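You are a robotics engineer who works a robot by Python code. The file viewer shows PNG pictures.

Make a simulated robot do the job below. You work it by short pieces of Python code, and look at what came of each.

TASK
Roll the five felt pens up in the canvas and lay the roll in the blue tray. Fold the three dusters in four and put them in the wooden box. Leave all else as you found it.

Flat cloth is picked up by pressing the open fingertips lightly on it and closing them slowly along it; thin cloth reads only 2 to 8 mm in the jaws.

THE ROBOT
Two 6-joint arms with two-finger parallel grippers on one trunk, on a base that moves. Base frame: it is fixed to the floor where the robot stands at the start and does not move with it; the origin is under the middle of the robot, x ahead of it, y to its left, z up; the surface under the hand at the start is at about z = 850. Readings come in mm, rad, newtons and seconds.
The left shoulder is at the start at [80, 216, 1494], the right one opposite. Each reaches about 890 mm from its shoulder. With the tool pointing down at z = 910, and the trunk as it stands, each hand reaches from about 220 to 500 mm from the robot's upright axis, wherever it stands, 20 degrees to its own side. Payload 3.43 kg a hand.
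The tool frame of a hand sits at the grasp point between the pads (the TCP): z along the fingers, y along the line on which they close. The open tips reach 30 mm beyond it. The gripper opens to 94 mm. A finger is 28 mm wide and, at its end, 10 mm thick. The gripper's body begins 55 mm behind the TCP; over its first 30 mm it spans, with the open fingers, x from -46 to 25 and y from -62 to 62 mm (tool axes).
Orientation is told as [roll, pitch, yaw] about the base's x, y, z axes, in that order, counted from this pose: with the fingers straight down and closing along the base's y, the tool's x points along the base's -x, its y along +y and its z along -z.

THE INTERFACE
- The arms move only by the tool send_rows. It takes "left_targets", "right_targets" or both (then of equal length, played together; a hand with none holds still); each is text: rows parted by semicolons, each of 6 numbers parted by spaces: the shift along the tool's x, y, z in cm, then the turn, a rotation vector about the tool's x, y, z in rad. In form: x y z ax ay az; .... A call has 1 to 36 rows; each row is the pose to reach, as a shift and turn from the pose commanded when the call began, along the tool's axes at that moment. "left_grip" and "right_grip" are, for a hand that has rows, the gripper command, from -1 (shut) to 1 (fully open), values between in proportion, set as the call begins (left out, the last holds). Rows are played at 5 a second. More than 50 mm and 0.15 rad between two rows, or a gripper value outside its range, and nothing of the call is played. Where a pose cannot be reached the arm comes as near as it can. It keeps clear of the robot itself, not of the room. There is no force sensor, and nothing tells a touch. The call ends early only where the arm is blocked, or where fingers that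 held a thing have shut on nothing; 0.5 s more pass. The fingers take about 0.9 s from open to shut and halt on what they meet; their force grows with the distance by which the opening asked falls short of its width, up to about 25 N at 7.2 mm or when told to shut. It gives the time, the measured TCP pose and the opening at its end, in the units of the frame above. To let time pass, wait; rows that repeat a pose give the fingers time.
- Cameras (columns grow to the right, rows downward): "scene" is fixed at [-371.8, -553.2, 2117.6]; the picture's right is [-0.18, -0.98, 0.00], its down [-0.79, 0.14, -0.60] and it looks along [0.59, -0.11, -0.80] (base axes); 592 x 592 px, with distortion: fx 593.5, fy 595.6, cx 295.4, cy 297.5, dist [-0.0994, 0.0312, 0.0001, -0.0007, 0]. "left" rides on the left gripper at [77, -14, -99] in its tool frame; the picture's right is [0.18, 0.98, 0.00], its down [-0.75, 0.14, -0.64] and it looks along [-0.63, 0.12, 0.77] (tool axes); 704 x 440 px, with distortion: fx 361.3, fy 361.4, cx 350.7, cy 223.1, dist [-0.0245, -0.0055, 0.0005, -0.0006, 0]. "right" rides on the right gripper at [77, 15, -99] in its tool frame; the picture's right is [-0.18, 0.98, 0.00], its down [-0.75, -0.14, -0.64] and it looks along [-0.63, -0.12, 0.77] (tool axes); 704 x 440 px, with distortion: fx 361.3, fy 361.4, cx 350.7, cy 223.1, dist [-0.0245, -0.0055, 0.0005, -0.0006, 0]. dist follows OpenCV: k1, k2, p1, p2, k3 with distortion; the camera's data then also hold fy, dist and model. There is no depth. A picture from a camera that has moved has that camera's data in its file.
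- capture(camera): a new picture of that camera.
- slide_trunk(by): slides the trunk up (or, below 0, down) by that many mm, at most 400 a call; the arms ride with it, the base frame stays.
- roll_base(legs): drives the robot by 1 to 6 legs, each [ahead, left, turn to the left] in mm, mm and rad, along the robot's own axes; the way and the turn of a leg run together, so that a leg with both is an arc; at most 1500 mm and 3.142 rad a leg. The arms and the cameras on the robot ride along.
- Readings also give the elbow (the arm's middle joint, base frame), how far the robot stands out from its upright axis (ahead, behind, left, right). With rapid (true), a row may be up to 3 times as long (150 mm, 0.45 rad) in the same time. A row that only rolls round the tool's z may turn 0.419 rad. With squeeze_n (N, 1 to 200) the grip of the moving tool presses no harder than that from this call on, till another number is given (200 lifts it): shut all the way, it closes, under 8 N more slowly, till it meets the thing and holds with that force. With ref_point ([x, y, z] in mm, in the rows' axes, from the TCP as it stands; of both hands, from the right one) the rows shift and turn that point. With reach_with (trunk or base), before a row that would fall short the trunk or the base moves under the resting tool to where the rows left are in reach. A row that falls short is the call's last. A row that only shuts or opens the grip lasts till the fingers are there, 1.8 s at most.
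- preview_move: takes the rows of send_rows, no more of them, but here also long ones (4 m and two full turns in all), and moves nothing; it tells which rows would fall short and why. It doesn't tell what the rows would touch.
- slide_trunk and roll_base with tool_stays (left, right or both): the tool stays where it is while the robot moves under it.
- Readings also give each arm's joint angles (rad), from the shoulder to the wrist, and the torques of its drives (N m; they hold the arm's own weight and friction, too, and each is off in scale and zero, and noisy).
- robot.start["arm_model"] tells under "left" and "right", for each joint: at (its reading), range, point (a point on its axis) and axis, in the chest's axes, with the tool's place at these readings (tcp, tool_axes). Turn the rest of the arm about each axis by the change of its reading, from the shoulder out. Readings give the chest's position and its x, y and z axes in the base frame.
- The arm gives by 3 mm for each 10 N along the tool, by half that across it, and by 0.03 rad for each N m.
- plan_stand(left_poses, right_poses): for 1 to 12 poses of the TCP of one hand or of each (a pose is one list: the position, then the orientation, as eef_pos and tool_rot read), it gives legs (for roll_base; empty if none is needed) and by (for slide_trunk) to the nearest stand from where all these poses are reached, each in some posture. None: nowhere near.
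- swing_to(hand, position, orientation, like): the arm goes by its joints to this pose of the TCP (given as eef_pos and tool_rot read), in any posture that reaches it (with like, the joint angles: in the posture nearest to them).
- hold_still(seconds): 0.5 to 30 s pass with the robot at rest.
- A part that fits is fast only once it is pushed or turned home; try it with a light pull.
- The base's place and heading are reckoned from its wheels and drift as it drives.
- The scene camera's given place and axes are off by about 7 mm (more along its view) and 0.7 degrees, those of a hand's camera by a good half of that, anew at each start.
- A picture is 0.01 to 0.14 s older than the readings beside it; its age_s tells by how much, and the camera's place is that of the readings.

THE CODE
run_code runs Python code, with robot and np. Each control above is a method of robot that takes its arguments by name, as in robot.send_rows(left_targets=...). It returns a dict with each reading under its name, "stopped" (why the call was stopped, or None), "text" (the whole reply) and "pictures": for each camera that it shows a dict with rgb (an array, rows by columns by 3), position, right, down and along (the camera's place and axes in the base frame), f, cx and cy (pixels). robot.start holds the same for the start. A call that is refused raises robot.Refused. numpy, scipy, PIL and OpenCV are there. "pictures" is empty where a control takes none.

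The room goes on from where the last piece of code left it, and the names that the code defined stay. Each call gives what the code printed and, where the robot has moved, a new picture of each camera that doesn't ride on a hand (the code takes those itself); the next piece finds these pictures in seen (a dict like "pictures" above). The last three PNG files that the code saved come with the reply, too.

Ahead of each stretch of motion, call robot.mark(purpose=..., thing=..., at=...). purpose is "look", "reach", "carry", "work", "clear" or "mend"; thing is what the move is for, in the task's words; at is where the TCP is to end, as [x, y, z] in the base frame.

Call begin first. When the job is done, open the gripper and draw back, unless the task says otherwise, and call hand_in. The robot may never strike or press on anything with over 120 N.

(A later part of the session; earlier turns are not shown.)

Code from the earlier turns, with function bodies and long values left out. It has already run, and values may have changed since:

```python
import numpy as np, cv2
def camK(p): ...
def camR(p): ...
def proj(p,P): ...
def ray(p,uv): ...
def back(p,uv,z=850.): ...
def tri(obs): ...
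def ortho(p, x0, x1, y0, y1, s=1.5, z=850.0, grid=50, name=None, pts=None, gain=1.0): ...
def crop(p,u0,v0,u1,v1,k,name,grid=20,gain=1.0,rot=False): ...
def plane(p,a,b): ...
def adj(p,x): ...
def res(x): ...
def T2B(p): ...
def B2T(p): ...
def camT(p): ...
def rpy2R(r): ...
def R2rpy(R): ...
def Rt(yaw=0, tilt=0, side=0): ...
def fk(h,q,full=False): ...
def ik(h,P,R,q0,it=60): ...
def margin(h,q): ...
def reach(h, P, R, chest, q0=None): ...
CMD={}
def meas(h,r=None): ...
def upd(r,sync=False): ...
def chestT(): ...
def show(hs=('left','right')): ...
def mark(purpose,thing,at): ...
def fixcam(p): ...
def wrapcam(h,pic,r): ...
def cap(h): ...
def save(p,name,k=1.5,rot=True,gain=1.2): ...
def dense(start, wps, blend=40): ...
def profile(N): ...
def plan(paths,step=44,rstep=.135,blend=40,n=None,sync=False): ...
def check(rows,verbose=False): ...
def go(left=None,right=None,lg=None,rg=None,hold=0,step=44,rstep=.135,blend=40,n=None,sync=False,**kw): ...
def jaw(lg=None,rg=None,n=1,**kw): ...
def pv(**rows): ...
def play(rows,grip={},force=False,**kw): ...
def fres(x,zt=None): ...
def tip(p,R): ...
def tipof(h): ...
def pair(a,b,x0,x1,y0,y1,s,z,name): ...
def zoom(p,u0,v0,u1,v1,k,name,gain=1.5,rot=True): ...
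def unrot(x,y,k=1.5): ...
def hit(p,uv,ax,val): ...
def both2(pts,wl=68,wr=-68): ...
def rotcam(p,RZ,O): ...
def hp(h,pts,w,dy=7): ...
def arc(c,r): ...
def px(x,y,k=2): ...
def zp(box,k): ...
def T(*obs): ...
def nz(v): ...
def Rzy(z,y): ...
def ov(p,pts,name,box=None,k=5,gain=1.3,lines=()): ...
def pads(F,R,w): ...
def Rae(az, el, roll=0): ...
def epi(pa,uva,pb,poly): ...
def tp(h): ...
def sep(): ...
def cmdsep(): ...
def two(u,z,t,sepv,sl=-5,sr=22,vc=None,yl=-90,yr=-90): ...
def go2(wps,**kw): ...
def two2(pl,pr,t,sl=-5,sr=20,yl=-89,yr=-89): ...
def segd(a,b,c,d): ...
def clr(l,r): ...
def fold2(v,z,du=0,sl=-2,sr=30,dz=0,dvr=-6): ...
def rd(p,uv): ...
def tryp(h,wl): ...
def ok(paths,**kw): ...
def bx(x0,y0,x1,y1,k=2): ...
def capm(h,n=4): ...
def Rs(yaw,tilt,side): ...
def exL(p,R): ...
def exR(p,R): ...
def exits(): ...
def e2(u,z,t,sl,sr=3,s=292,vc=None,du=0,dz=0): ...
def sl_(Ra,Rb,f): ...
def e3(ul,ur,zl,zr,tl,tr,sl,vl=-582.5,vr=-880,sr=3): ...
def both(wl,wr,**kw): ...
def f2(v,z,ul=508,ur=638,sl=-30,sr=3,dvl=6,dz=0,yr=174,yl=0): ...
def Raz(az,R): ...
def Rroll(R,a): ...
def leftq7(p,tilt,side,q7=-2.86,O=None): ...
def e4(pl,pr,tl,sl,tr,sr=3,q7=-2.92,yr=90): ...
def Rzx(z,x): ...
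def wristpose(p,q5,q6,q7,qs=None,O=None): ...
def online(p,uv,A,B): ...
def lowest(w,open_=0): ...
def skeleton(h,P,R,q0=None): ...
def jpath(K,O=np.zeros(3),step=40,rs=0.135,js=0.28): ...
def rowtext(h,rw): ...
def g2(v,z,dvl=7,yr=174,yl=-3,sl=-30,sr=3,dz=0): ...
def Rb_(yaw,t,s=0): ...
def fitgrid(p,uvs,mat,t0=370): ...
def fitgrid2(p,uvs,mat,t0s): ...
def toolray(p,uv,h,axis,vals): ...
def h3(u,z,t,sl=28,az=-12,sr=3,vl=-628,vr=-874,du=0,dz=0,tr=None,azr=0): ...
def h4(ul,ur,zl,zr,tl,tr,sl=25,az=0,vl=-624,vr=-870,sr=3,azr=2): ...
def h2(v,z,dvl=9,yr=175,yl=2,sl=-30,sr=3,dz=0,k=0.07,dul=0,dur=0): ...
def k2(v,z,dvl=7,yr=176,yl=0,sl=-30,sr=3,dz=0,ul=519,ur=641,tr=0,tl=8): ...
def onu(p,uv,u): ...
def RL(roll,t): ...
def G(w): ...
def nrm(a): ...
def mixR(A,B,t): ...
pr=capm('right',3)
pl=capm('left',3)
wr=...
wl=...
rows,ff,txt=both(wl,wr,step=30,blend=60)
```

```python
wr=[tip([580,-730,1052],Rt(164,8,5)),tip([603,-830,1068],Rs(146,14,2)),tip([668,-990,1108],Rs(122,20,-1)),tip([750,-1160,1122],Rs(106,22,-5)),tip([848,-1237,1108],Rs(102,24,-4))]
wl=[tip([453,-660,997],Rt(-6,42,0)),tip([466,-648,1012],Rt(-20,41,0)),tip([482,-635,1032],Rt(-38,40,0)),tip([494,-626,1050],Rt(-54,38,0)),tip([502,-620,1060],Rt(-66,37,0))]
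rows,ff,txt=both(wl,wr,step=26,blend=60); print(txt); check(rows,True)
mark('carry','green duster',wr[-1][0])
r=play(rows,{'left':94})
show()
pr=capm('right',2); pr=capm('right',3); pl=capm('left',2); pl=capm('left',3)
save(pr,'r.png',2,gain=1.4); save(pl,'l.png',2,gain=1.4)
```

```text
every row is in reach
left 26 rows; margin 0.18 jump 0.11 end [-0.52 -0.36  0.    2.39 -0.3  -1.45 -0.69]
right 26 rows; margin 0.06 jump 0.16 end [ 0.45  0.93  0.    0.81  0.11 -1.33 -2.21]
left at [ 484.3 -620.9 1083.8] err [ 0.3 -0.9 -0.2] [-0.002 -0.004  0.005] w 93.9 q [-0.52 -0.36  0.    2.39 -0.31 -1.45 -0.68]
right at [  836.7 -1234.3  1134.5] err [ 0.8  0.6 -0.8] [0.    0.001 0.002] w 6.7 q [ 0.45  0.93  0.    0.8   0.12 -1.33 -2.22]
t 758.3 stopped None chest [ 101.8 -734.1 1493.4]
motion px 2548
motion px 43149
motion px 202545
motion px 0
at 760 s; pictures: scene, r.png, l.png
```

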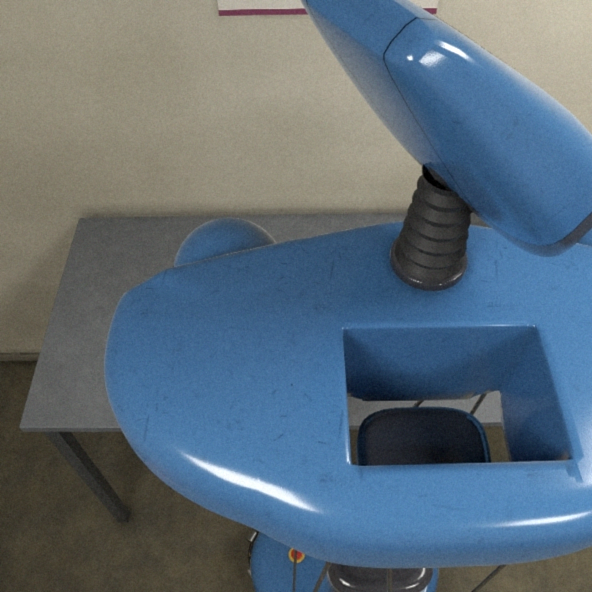

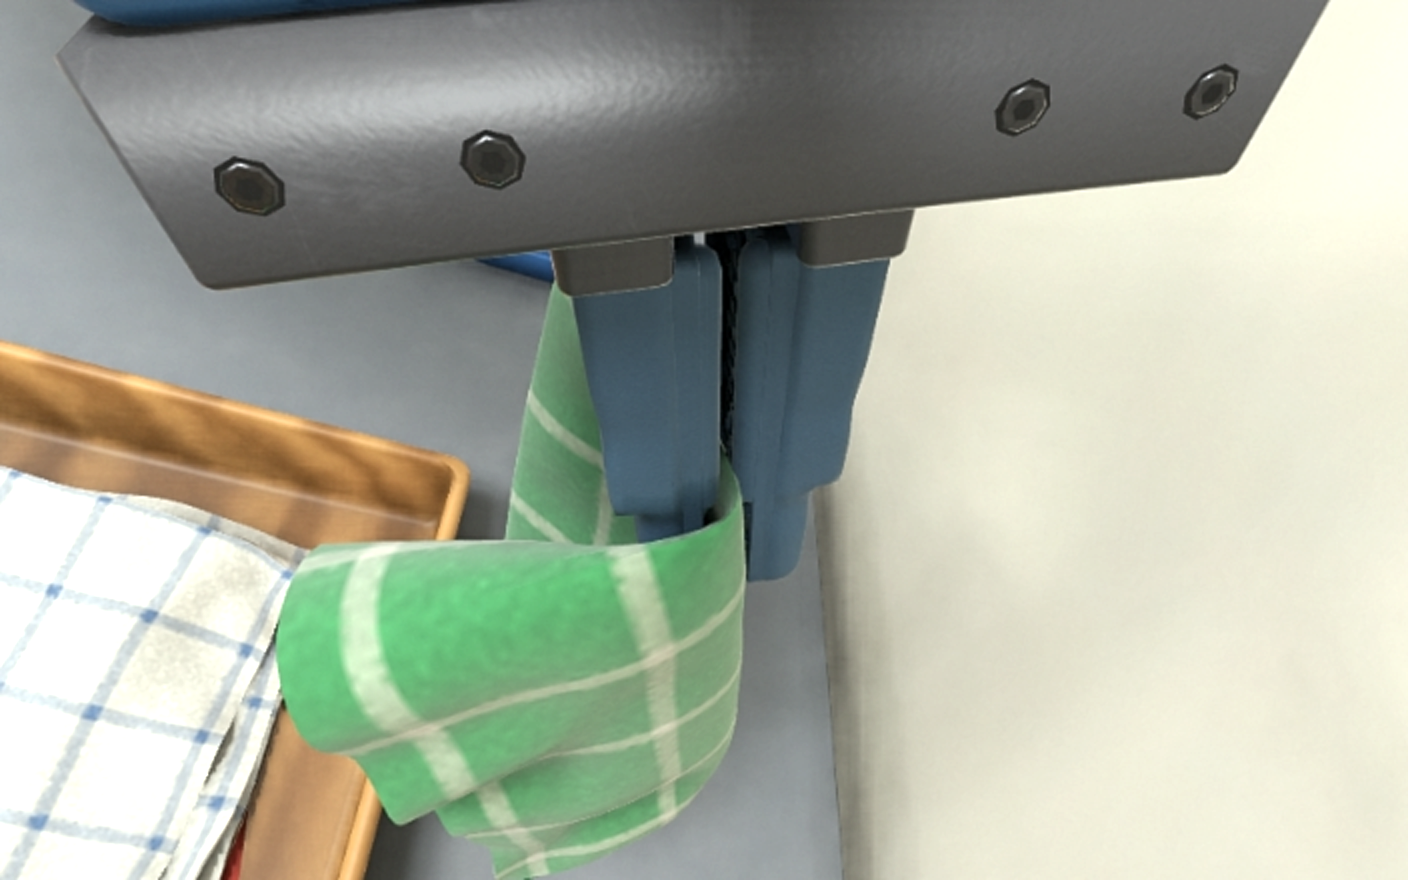

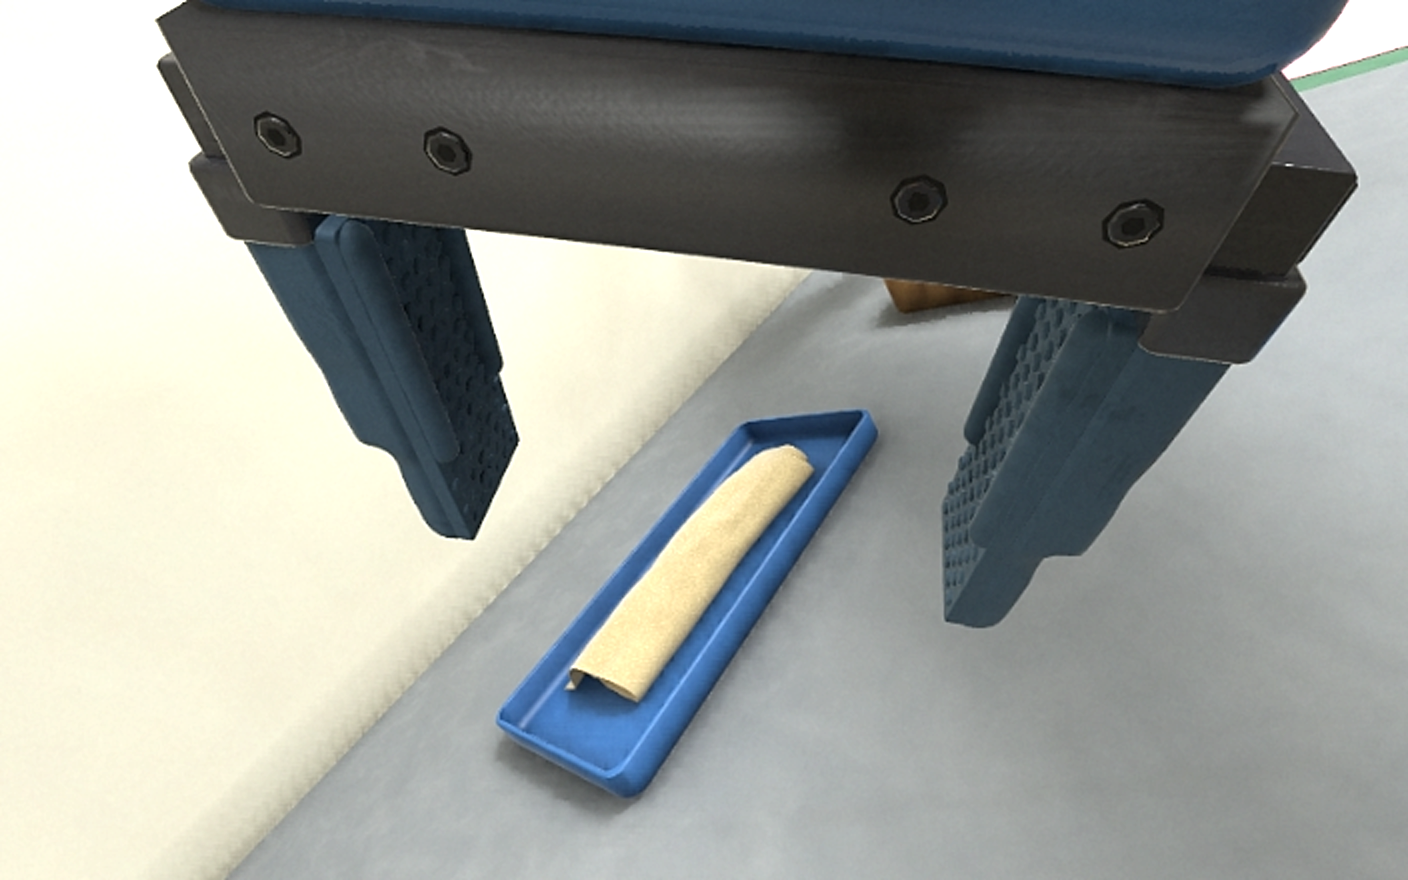

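```python
pr=capm('right',3); pr=capm('right',3)
print(np.round(pr['position']))
for nm,xy,zs in [('corner',(497,878),(935,945,960)),('hemmid',(680,800),(950,965,980)),('S3',(455,835),(980,990)),('foldend',(280,640),(1085,1095,1105)),('S1',(335,753),(1050,1060)),('spineS1',(528,395),(1075,1090)),('spineS2',(511,497),(1035,1050))]:
    print(nm,[np.round(back(pr,px(*xy),z)) for z in zs])
for nm,xy,z in [('rimcorner',(468,468),915),('rimfar',(366,872),915),('rimfar in',(345,872),915),('wall',(835,780),850),('whitehem',(280,700),872),('whitehem2',(222,870),872),('whiteleft',(160,498),875)]:
    print(nm,np.round(back(pr,px(*xy),z)))
zoom(pr,*bx(240,500,800,880),5,'z.png',1.5)
```

```text
motion px 0
motion px 27837
[  797. -1307.  1225.]
corner [array([  847., -1290.,   935.]), array([  845., -1290.,   945.]), array([  843., -1291.,   960.])]
hemmid [array([  907., -1262.,   950.]), array([  901., -1264.,   965.]), array([  895., -1267.,   980.])]
S3 [array([  825., -1282.,   980.]), array([  824., -1283.,   990.])]
foldend [array([  778., -1266.,  1085.]), array([  779., -1269.,  1095.]), array([  781., -1272.,  1105.])]
S1 [array([  790., -1277.,  1050.]), array([  791., -1278.,  1060.])]
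spineS1 [array([  811., -1193.,  1075.]), array([  809., -1205.,  1090.])]
spineS2 [array([  816., -1201.,  1035.]), array([  814., -1209.,  1050.])]
rimcorner [  806. -1124.   915.]
rimfar [  806. -1290.   915.]
rimfar in [  799. -1290.   915.]
wall [ 1040. -1227.   850.]
whitehem [  757. -1228.   872.]
whitehem2 [  757. -1290.   872.]
whiteleft [  682. -1152.   875.]
at 760 s; pictures: z.png
```

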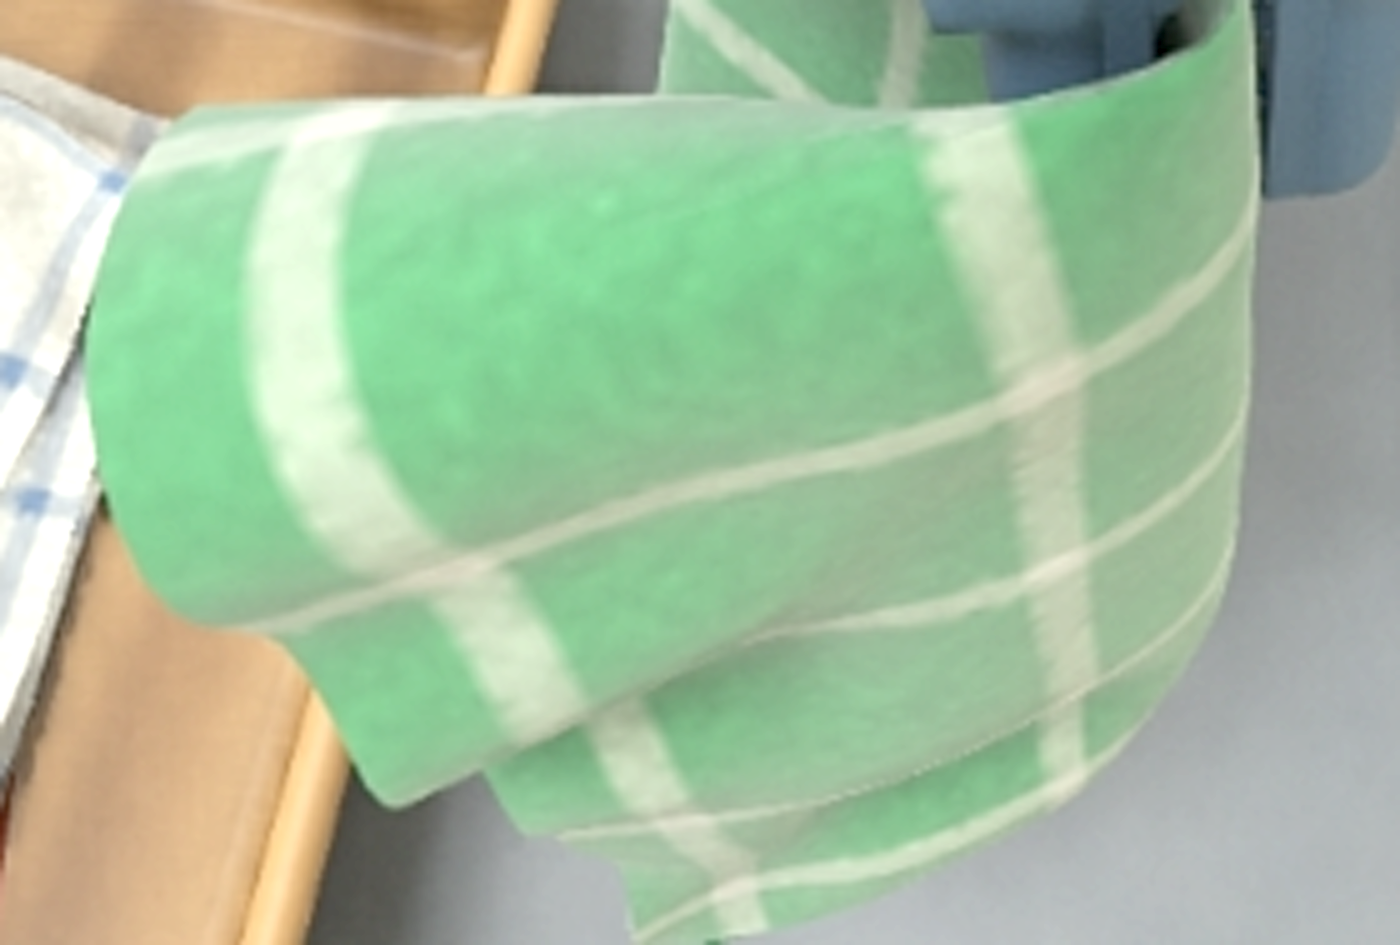

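```python
wr=[tip([846,-1237,1072],Rs(108,20,-7)),tip([820,-1237,1048],Rs(110,18,-9)),tip([772,-1237,1024],Rs(106,18,-8))]
rows=plan({'right':wr},step=14,blend=25); print(pv(**rows)); check(rows,True)
mark('carry','green duster',wr[-1][0])
r=play(rows,{})
show(('right',))
pr=capm('right',2); pr=capm('right',3); pr=capm('right',3)
save(pr,'r.png',2,gain=1.4)
```

```text
every row is in reach
right 10 rows; margin 0.63 jump 0.07 end [ 0.46  0.68  0.    1.03  0.01 -1.37 -2.29]
right at [  763.  -1232.1  1051.7] err [ 0.2  0.8 -0.6] [ 0.002  0.006 -0.001] w 6.7 q [ 0.46  0.69  0.    1.03  0.01 -1.38 -2.28]
t 762.0 stopped None chest [ 101.7 -734.3 1493.4]
motion px 105962
motion px 0
motion px 0
at 762 s; pictures: scene, r.png
```

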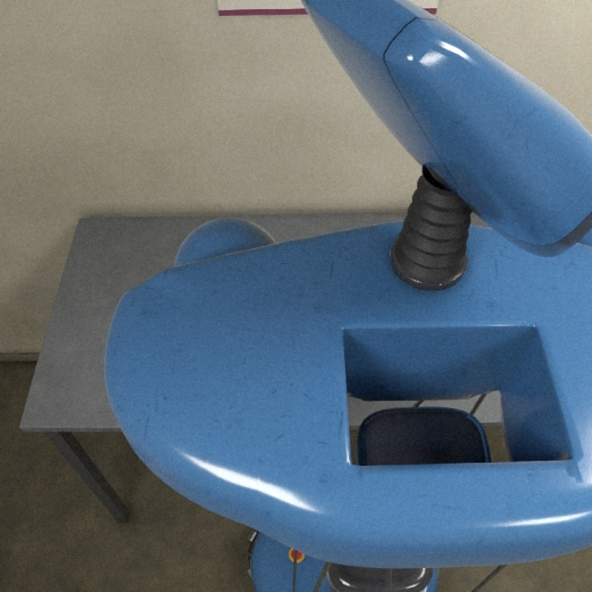

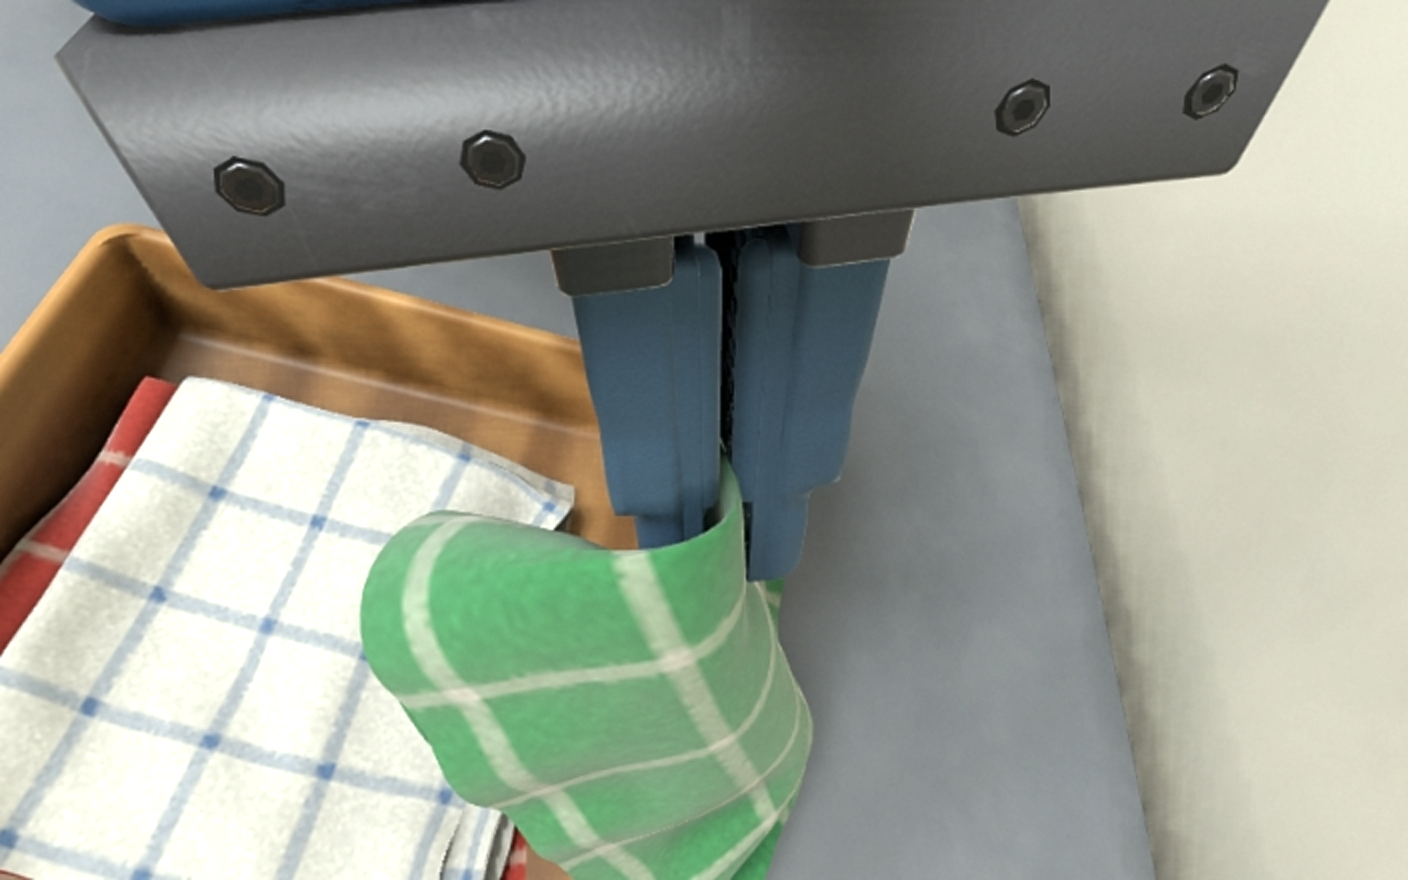

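```python
print(np.round(pr['position']))
for nm,xy,zs in [('foldend',(362,600),(1000,1010,1020)),('S1',(398,700),(975,990)),('S2',(490,808),(950,965)),('S3',(560,865),(920,935)),('S3xs3',(770,770),(925,940)),('S4xs3',(778,818),(900,915)),('spinehem',(775,598),(890,910))]:
    print(nm,[np.round(back(pr,px(*xy),z)) for z in zs])
zoom(pr,*bx(340,480,860,880),5,'z.png',1.5)
```

```text
[  737. -1297.  1152.]
foldend [array([  709., -1258.,  1000.]), array([  711., -1260.,  1010.]), array([  713., -1263.,  1020.])]
S1 [array([  718., -1271.,   975.]), array([  720., -1273.,   990.])]
S2 [array([  743., -1288.,   950.]), array([  743., -1289.,   965.])]
S3 [array([  766., -1299.,   920.]), array([  764., -1299.,   935.])]
S3xs3 [array([  825., -1267.,   925.]), array([  819., -1269.,   940.])]
S4xs3 [array([  838., -1278.,   900.]), array([  832., -1280.,   915.])]
spinehem [array([  837., -1199.,   890.]), array([  830., -1207.,   910.])]
at 762 s; pictures: z.png
```

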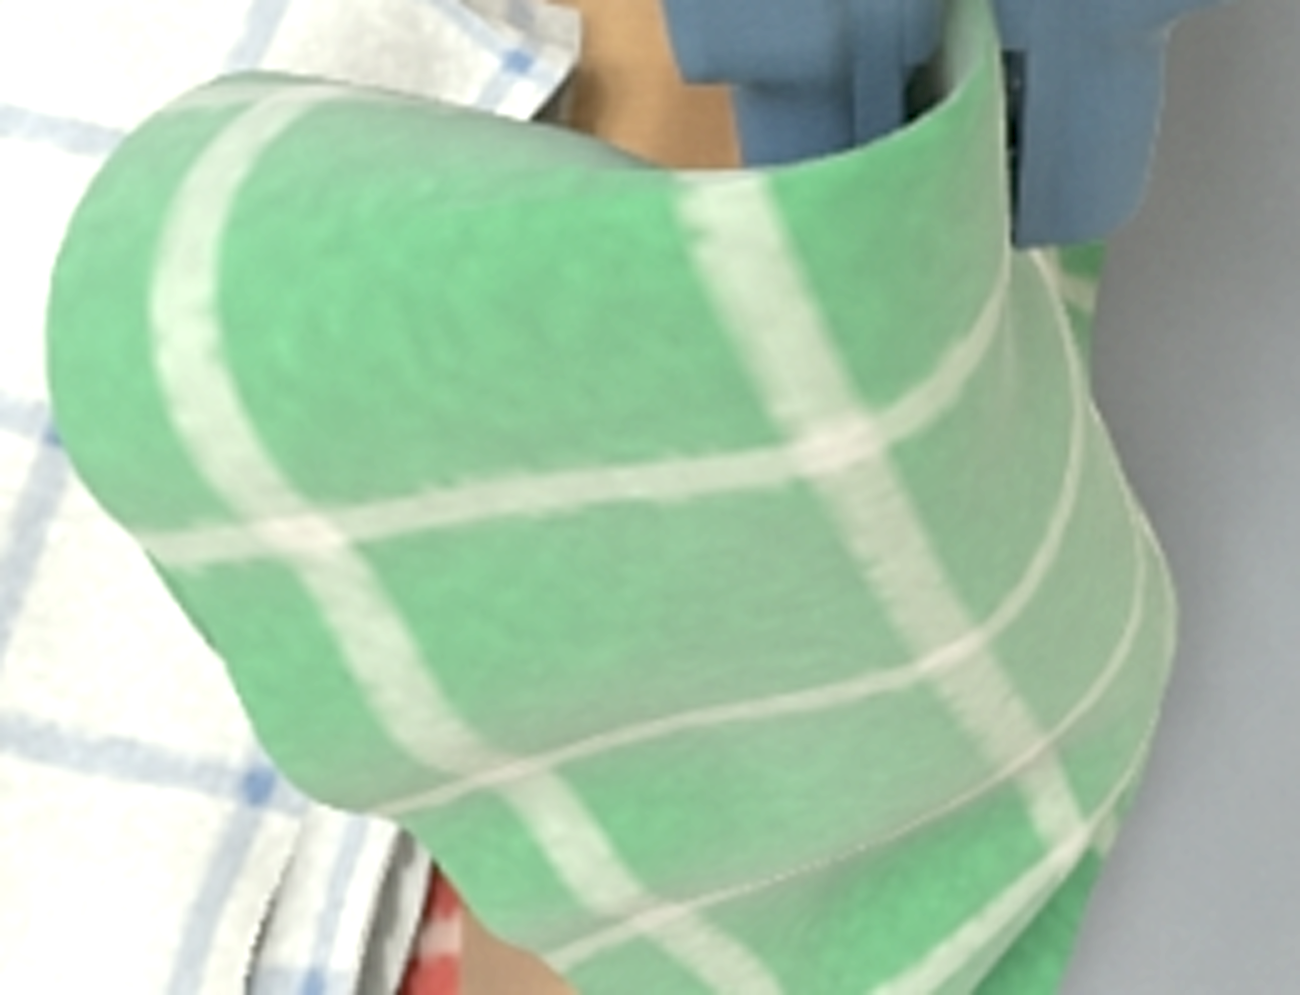

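```python
wr=[tip([745,-1237,998],Rs(103,18,-7)),tip([716,-1237,972],Rs(99,17,-6))]
rows=plan({'right':wr},step=11,blend=25); print(pv(**rows))
mark('carry','green duster',wr[-1][0])
r=play(rows,{})
show(('right',))
pr=capm('right',2); pr=capm('right',3); pr=capm('right',3)
save(pr,'r.png',2,gain=1.4)
```

```text
every row is in reach
right at [  707.3 -1233.4  1000.3] err [-0.   0.5 -0.2] [0.004 0.001 0.003] w 6.7 q [ 0.52  0.53  0.    1.15  0.06 -1.37 -2.23]
t 764.3 stopped None chest [ 101.8 -734.2 1493.4]
motion px 96508
motion px 0
motion px 17106
at 765 s; pictures: scene, r.png
```

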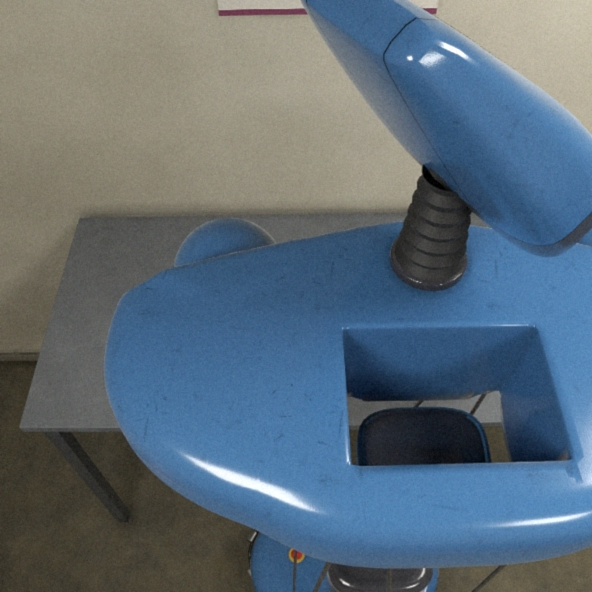

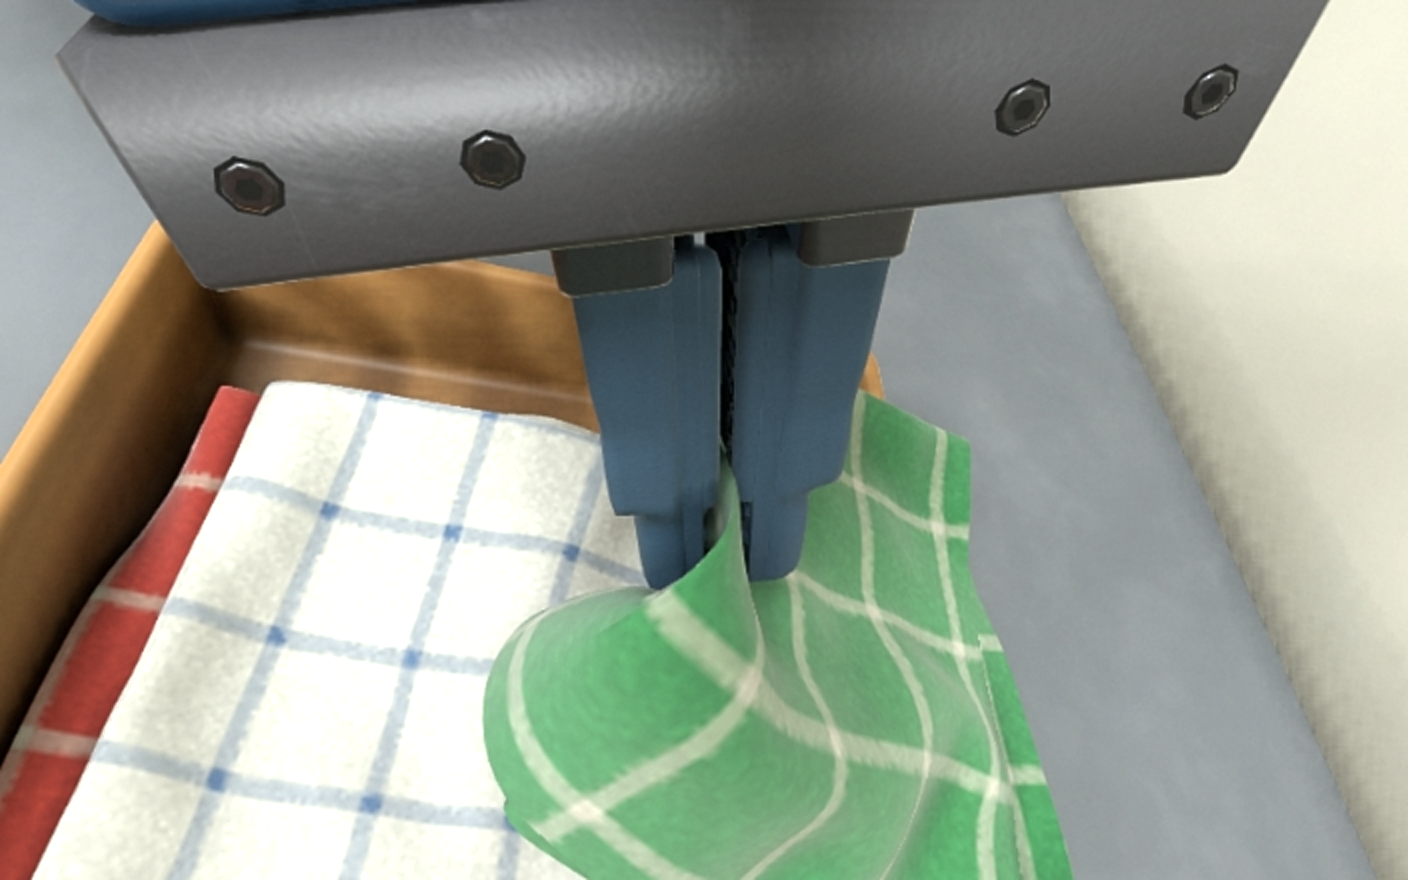

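```python
pr=capm('right',3)
print(np.round(pr['position']))
ap=tp('right')-33*CMD['right'][1][:,2]; print(np.round(ap))
for nm,xy,zs in [('foldend',(487,690),(935,945,955,965,975)),('S1edge',(535,836),(930,945,960)),('S1xs4',(585,810),(940,950,960)),('S1xs3',(752,688),(955,965,975)),('foldxs3',(655,600),(975,985,995)),('hemspine',(970,442),(915,925)),('hemmid',(1000,640),(912,920)),('hemfar',(1070,870),(912,920))]:
    print(nm,[(np.round(back(pr,px(*xy),z)),round(float(np.linalg.norm(back(pr,px(*xy),z)-ap)))) for z in zs])
zoom(pr,*bx(440,440,1100,880),4,'z.png',1.5)
```

```text
motion px 104232
[  674. -1303.  1096.]
[  706. -1234.  1003.]
foldend [(array([  677., -1262.,   935.]), 80), (array([  677., -1265.,   945.]), 72), (array([  677., -1267.,   955.]), 66), (array([  677., -1270.,   965.]), 60), (array([  677., -1272.,   975.]), 56)]
S1edge [(array([  690., -1289.,   930.]), 93), (array([  689., -1290.,   945.]), 83), (array([  687., -1291.,   960.]), 75)]
S1xs4 [(array([  699., -1285.,   940.]), 82), (array([  697., -1286.,   950.]), 75), (array([  695., -1287.,   960.]), 70)]
S1xs3 [(array([  729., -1264.,   955.]), 61), (array([  725., -1267.,   965.]), 54), (array([  721., -1269.,   975.]), 48)]
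foldxs3 [(array([  703., -1255.,   975.]), 36), (array([  701., -1259.,   985.]), 32), (array([  699., -1263.,   995.]), 31)]
hemspine [(array([  835., -1160.,   915.]), 173), (array([  826., -1168.,   925.]), 158)]
hemmid [(array([  829., -1233.,   912.]), 153), (array([  822., -1236.,   920.]), 143)]
hemfar [(array([  833., -1296.,   912.]), 168), (array([  826., -1296.,   920.]), 159)]
at 765 s; pictures: z.png
```

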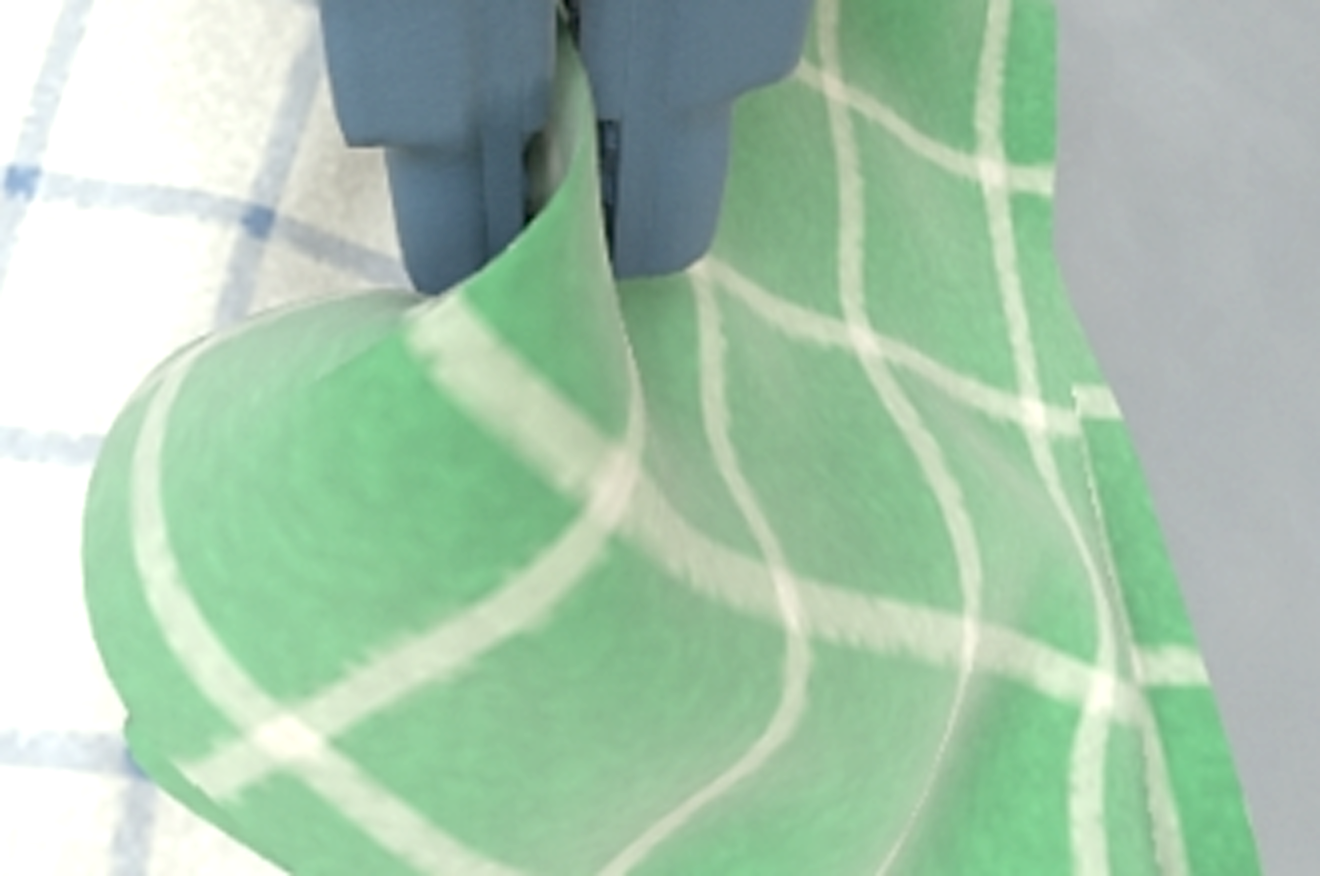

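```python
wr=[tip([692,-1245,956],Rs(98,10,-10)),tip([670,-1254,944],Rs(97,3,-13))]
rows=plan({'right':wr},step=10,blend=25); print(pv(**rows)); check(rows,True)
mark('carry','green duster',wr[-1][0])
r=play(rows,{})
show(('right',))
pr=capm('right',2); pr=capm('right',3); pr=capm('right',3)
save(pr,'r.png',2,gain=1.3)
```

```text
every row is in reach
right 7 rows; margin 0.57 jump 0.04 end [ 0.49  0.55  0.    1.05 -0.18 -1.44 -2.16]
right at [  668.  -1246.4   973.7] err [-0.4  0.8  0.5] [-0.003  0.004  0.001] w 6.7 q [ 0.49  0.55  0.    1.05 -0.18 -1.45 -2.16]
t 766.4 stopped None chest [ 101.8 -734.2 1493.4]
motion px 0
motion px 0
motion px 0
at 767 s; pictures: scene, r.png
```

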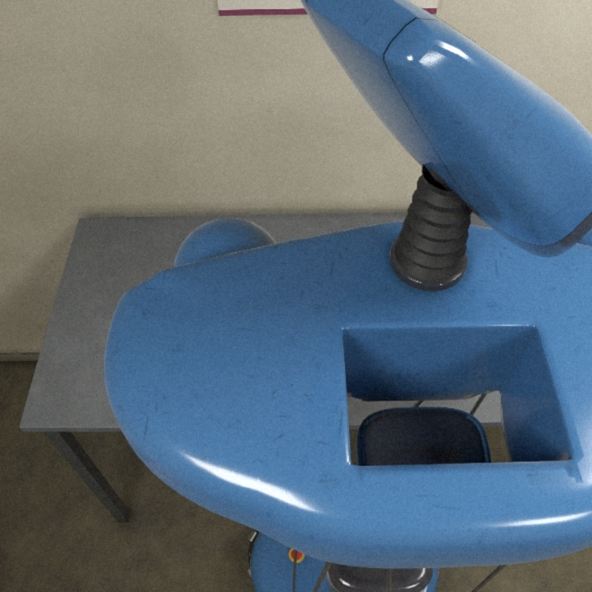

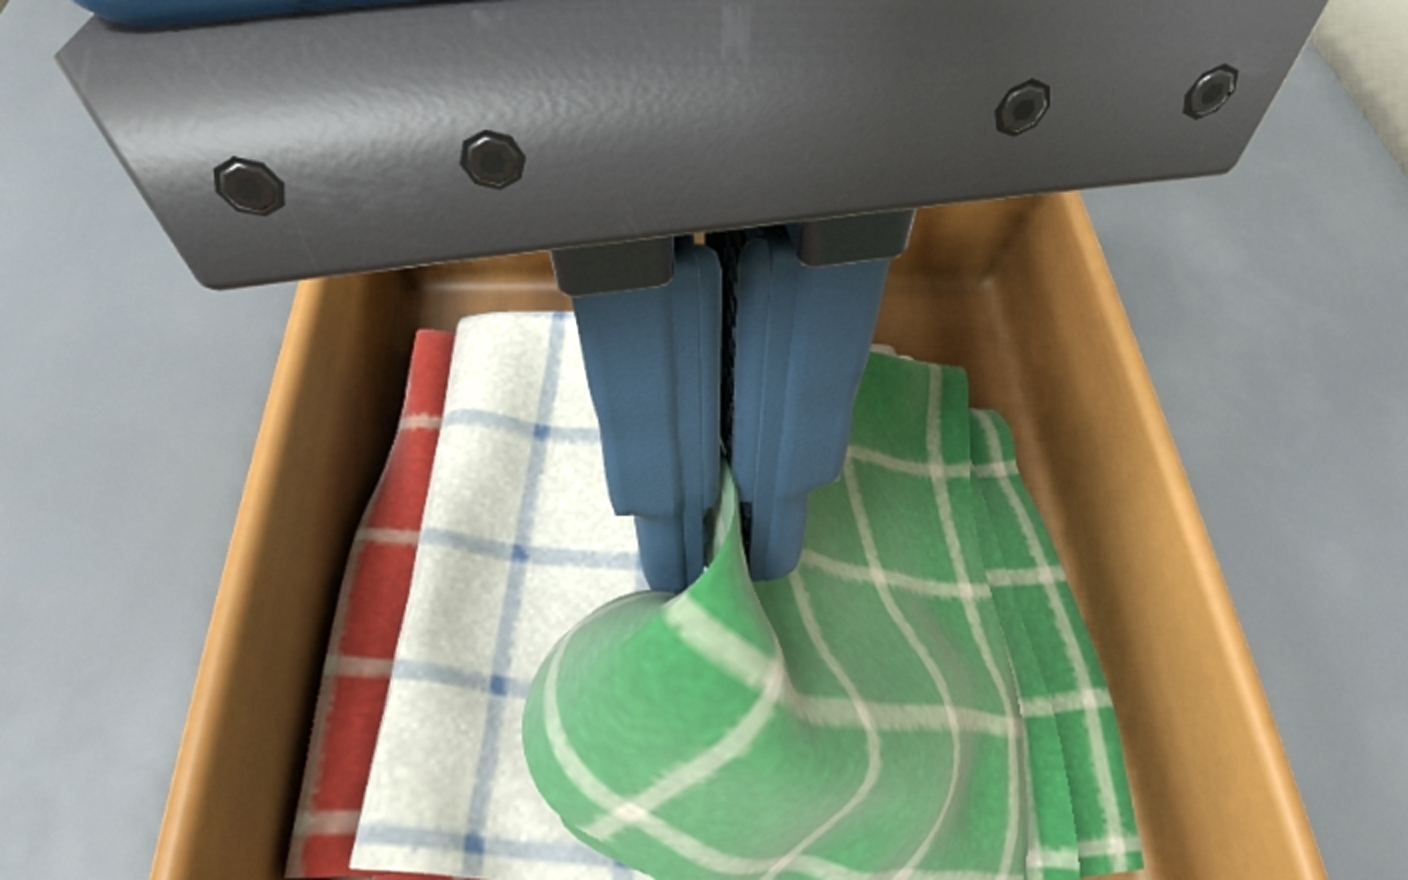

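```python
print(np.round(pr['position']))
ap=tp('right')-33*CMD['right'][1][:,2]; print(np.round(ap))
for nm,xy,zs in [('foldend',(525,720),(905,915,925,935,945)),('S1edge',(590,836),(905,920,935)),('S1xs4',(632,816),(915,925,935)),('S1xs3',(775,675),(935,945)),('hemspine',(966,370),(870,885)),('botspine',(1003,414),(858,870)),('L3far',(1141,868),(858,866)),('L2far',(1080,868),(866,875)),('L1far',(1028,868),(870,880)),('whitefold0',(352,866),(875,885)),('whitefold1',(458,320),(875,885))]:
    print(nm,[(np.round(back(pr,px(*xy),z)),round(float(np.linalg.norm(back(pr,px(*xy),z)-ap)))) for z in zs])
zoom(pr,*bx(480,440,1160,880),4,'z.png',1.5)
```

```text
[  657. -1302.  1082.]
[  668. -1247.   976.]
foldend [(array([  628., -1285.,   905.]), 90), (array([  630., -1286.,   915.]), 82), (array([  631., -1287.,   925.]), 75), (array([  633., -1287.,   935.]), 68), (array([  634., -1288.,   945.]), 62)]
S1edge [(array([  643., -1309.,   905.]), 98), (array([  644., -1308.,   920.]), 87), (array([  645., -1308.,   935.]), 77)]
S1xs4 [(array([  652., -1305.,   915.]), 86), (array([  652., -1305.,   925.]), 79), (array([  653., -1305.,   935.]), 73)]
S1xs3 [(array([  681., -1282.,   935.]), 56), (array([  679., -1283.,   945.]), 49)]
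hemspine [(array([  771., -1173.,   870.]), 165), (array([  763., -1182.,   885.]), 146)]
botspine [(array([  787., -1184.,   858.]), 179), (array([  780., -1191.,   870.]), 164)]
L3far [(array([  792., -1329.,   858.]), 190), (array([  787., -1328.,   866.]), 182)]
L2far [(array([  770., -1327.,   866.]), 170), (array([  765., -1326.,   875.]), 161)]
L1far [(array([  754., -1325.,   870.]), 157), (array([  749., -1324.,   880.]), 148)]
whitefold0 [(array([  583., -1314.,   875.]), 148), (array([  586., -1313.,   885.]), 139)]
whitefold1 [(array([  594., -1152.,   875.]), 157), (array([  597., -1160.,   885.]), 145)]
at 767 s; pictures: z.png
```

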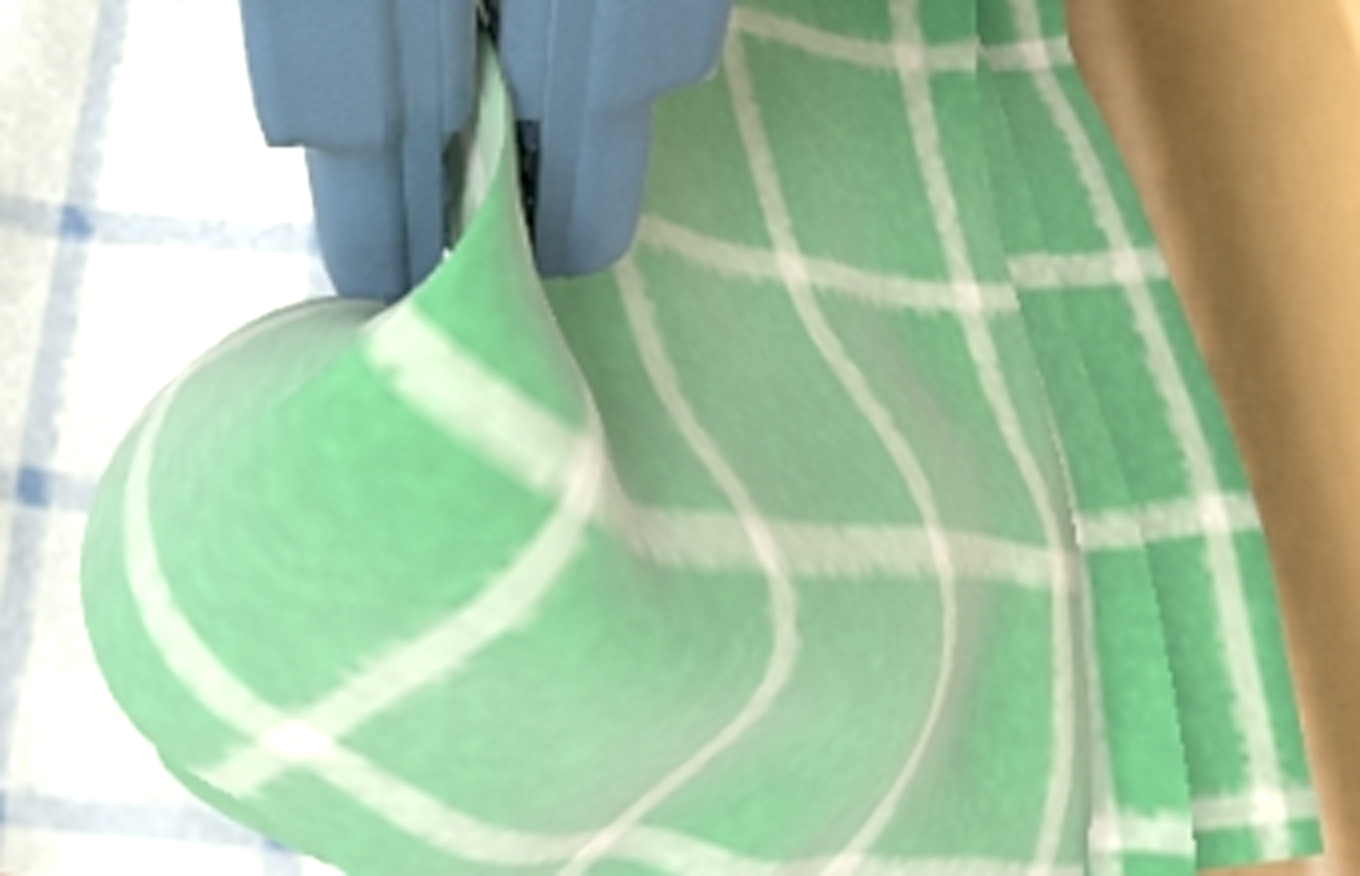

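```python
wr=[tip([664,-1264,941],Rs(96,3,-23)),tip([657,-1272,935],Rs(95,3,-33))]
rows=plan({'right':wr},step=8,blend=25); print(pv(**rows)); check(rows,True)
mark('carry','green duster',wr[-1][0])
r=play(rows,{})
show(('right',))
pr=capm('right',2); pr=capm('right',3); pr=capm('right',3)
save(pr,'r.png',2,gain=1.3)
```

```text
every row is in reach
right 4 rows; margin 0.6 jump 0.13 end [ 0.4   0.44  0.    1.09 -0.53 -1.28 -1.95]
right at [  654.8 -1255.5   959.8] err [-0.8  0.2 -0.3] [0.002 0.005 0.003] w 6.7 q [ 0.4   0.44  0.    1.1  -0.53 -1.29 -1.96]
t 768.5 stopped None chest [ 101.8 -734.2 1493.4]
motion px 0
motion px 27870
motion px 142826
at 769 s; pictures: scene, r.png
```

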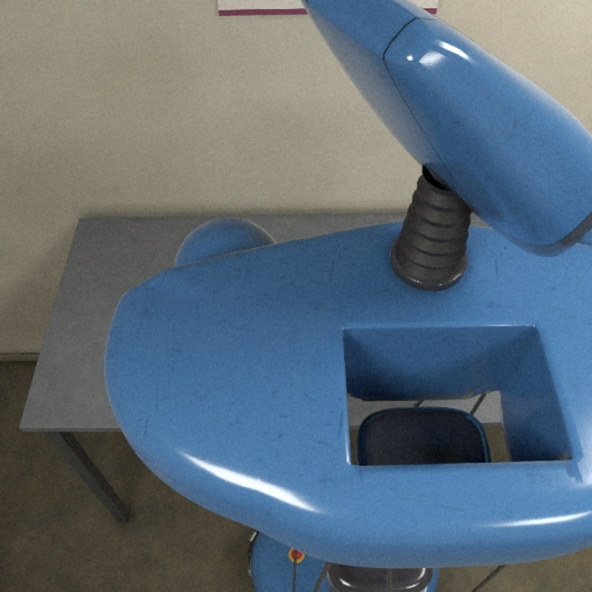

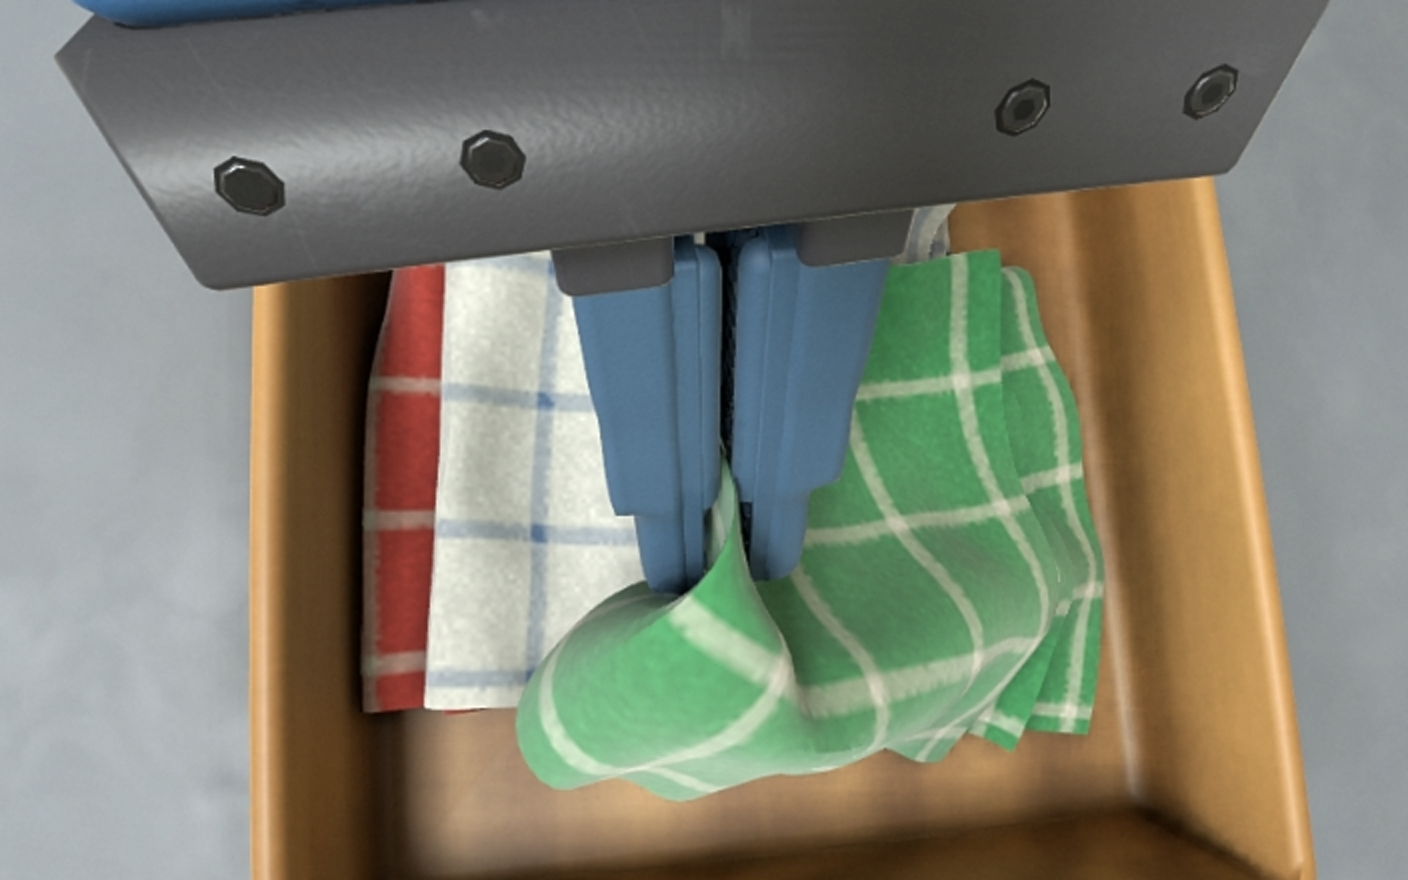

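```python
pr=capm('right',3);pr=capm('right',3)
print(np.round(pr['position']))
ap=tp('right')-33*CMD['right'][1][:,2]; print(np.round(ap))
for nm,xy,zs in [('foldend',(518,720),(905,915,925,935,945)),('foldcorner',(560,789),(905,915,925,935)),('S1xs4',(620,772),(905,915,925,935)),('bulge',(680,799),(895,910,925)),('S1xs3',(782,678),(935,945,955)),('L1corner',(930,762),(868,880)),('L2corner',(1015,750),(862,872)),('L3corner',(1087,735),(857,862)),('hemspine',(1000,250),(870,885)),('whitecorner',(426,708),(875,885)),('floorR',(780,838),(855,))]:
    print(nm,[(np.round(back(pr,px(*xy),z)),round(float(np.linalg.norm(back(pr,px(*xy),z)-ap)))) for z in zs])
zoom(pr,*bx(480,440,1160,880),4,'z.png',1.4)
```

```text
motion px 20
motion px 0
[  640. -1270.  1080.]
[  656. -1254.   963.]
foldend [(array([  611., -1313.,   905.]), 93), (array([  613., -1310.,   915.]), 85), (array([  615., -1308.,   925.]), 77), (array([  616., -1305.,   935.]), 70), (array([  618., -1303.,   945.]), 64)]
foldcorner [(array([  620., -1329.,   905.]), 101), (array([  621., -1326.,   915.]), 93), (array([  622., -1322.,   925.]), 85), (array([  623., -1319.,   935.]), 77)]
S1xs4 [(array([  634., -1327.,   905.]), 95), (array([  634., -1323.,   915.]), 87), (array([  635., -1320.,   925.]), 79), (array([  635., -1317.,   935.]), 72)]
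bulge [(array([  648., -1338.,   895.]), 108), (array([  647., -1332.,   910.]), 95), (array([  646., -1327.,   925.]), 82)]
S1xs3 [(array([  668., -1303.,   935.]), 57), (array([  666., -1300.,   945.]), 51), (array([  664., -1298.,   955.]), 46)]
L1corner [(array([  722., -1346.,   868.]), 148), (array([  717., -1342.,   880.]), 135)]
L2corner [(array([  752., -1348.,   862.]), 168), (array([  747., -1344.,   872.]), 157)]
L3corner [(array([  779., -1348.,   857.]), 188), (array([  776., -1346.,   862.]), 182)]
hemspine [(array([  763., -1193.,   870.]), 154), (array([  754., -1198.,   885.]), 137)]
whitecorner [(array([  583., -1315.,   875.]), 129), (array([  585., -1312.,   885.]), 120)]
floorR [(array([  678., -1367.,   855.]), 158)]
at 769 s; pictures: z.png
```

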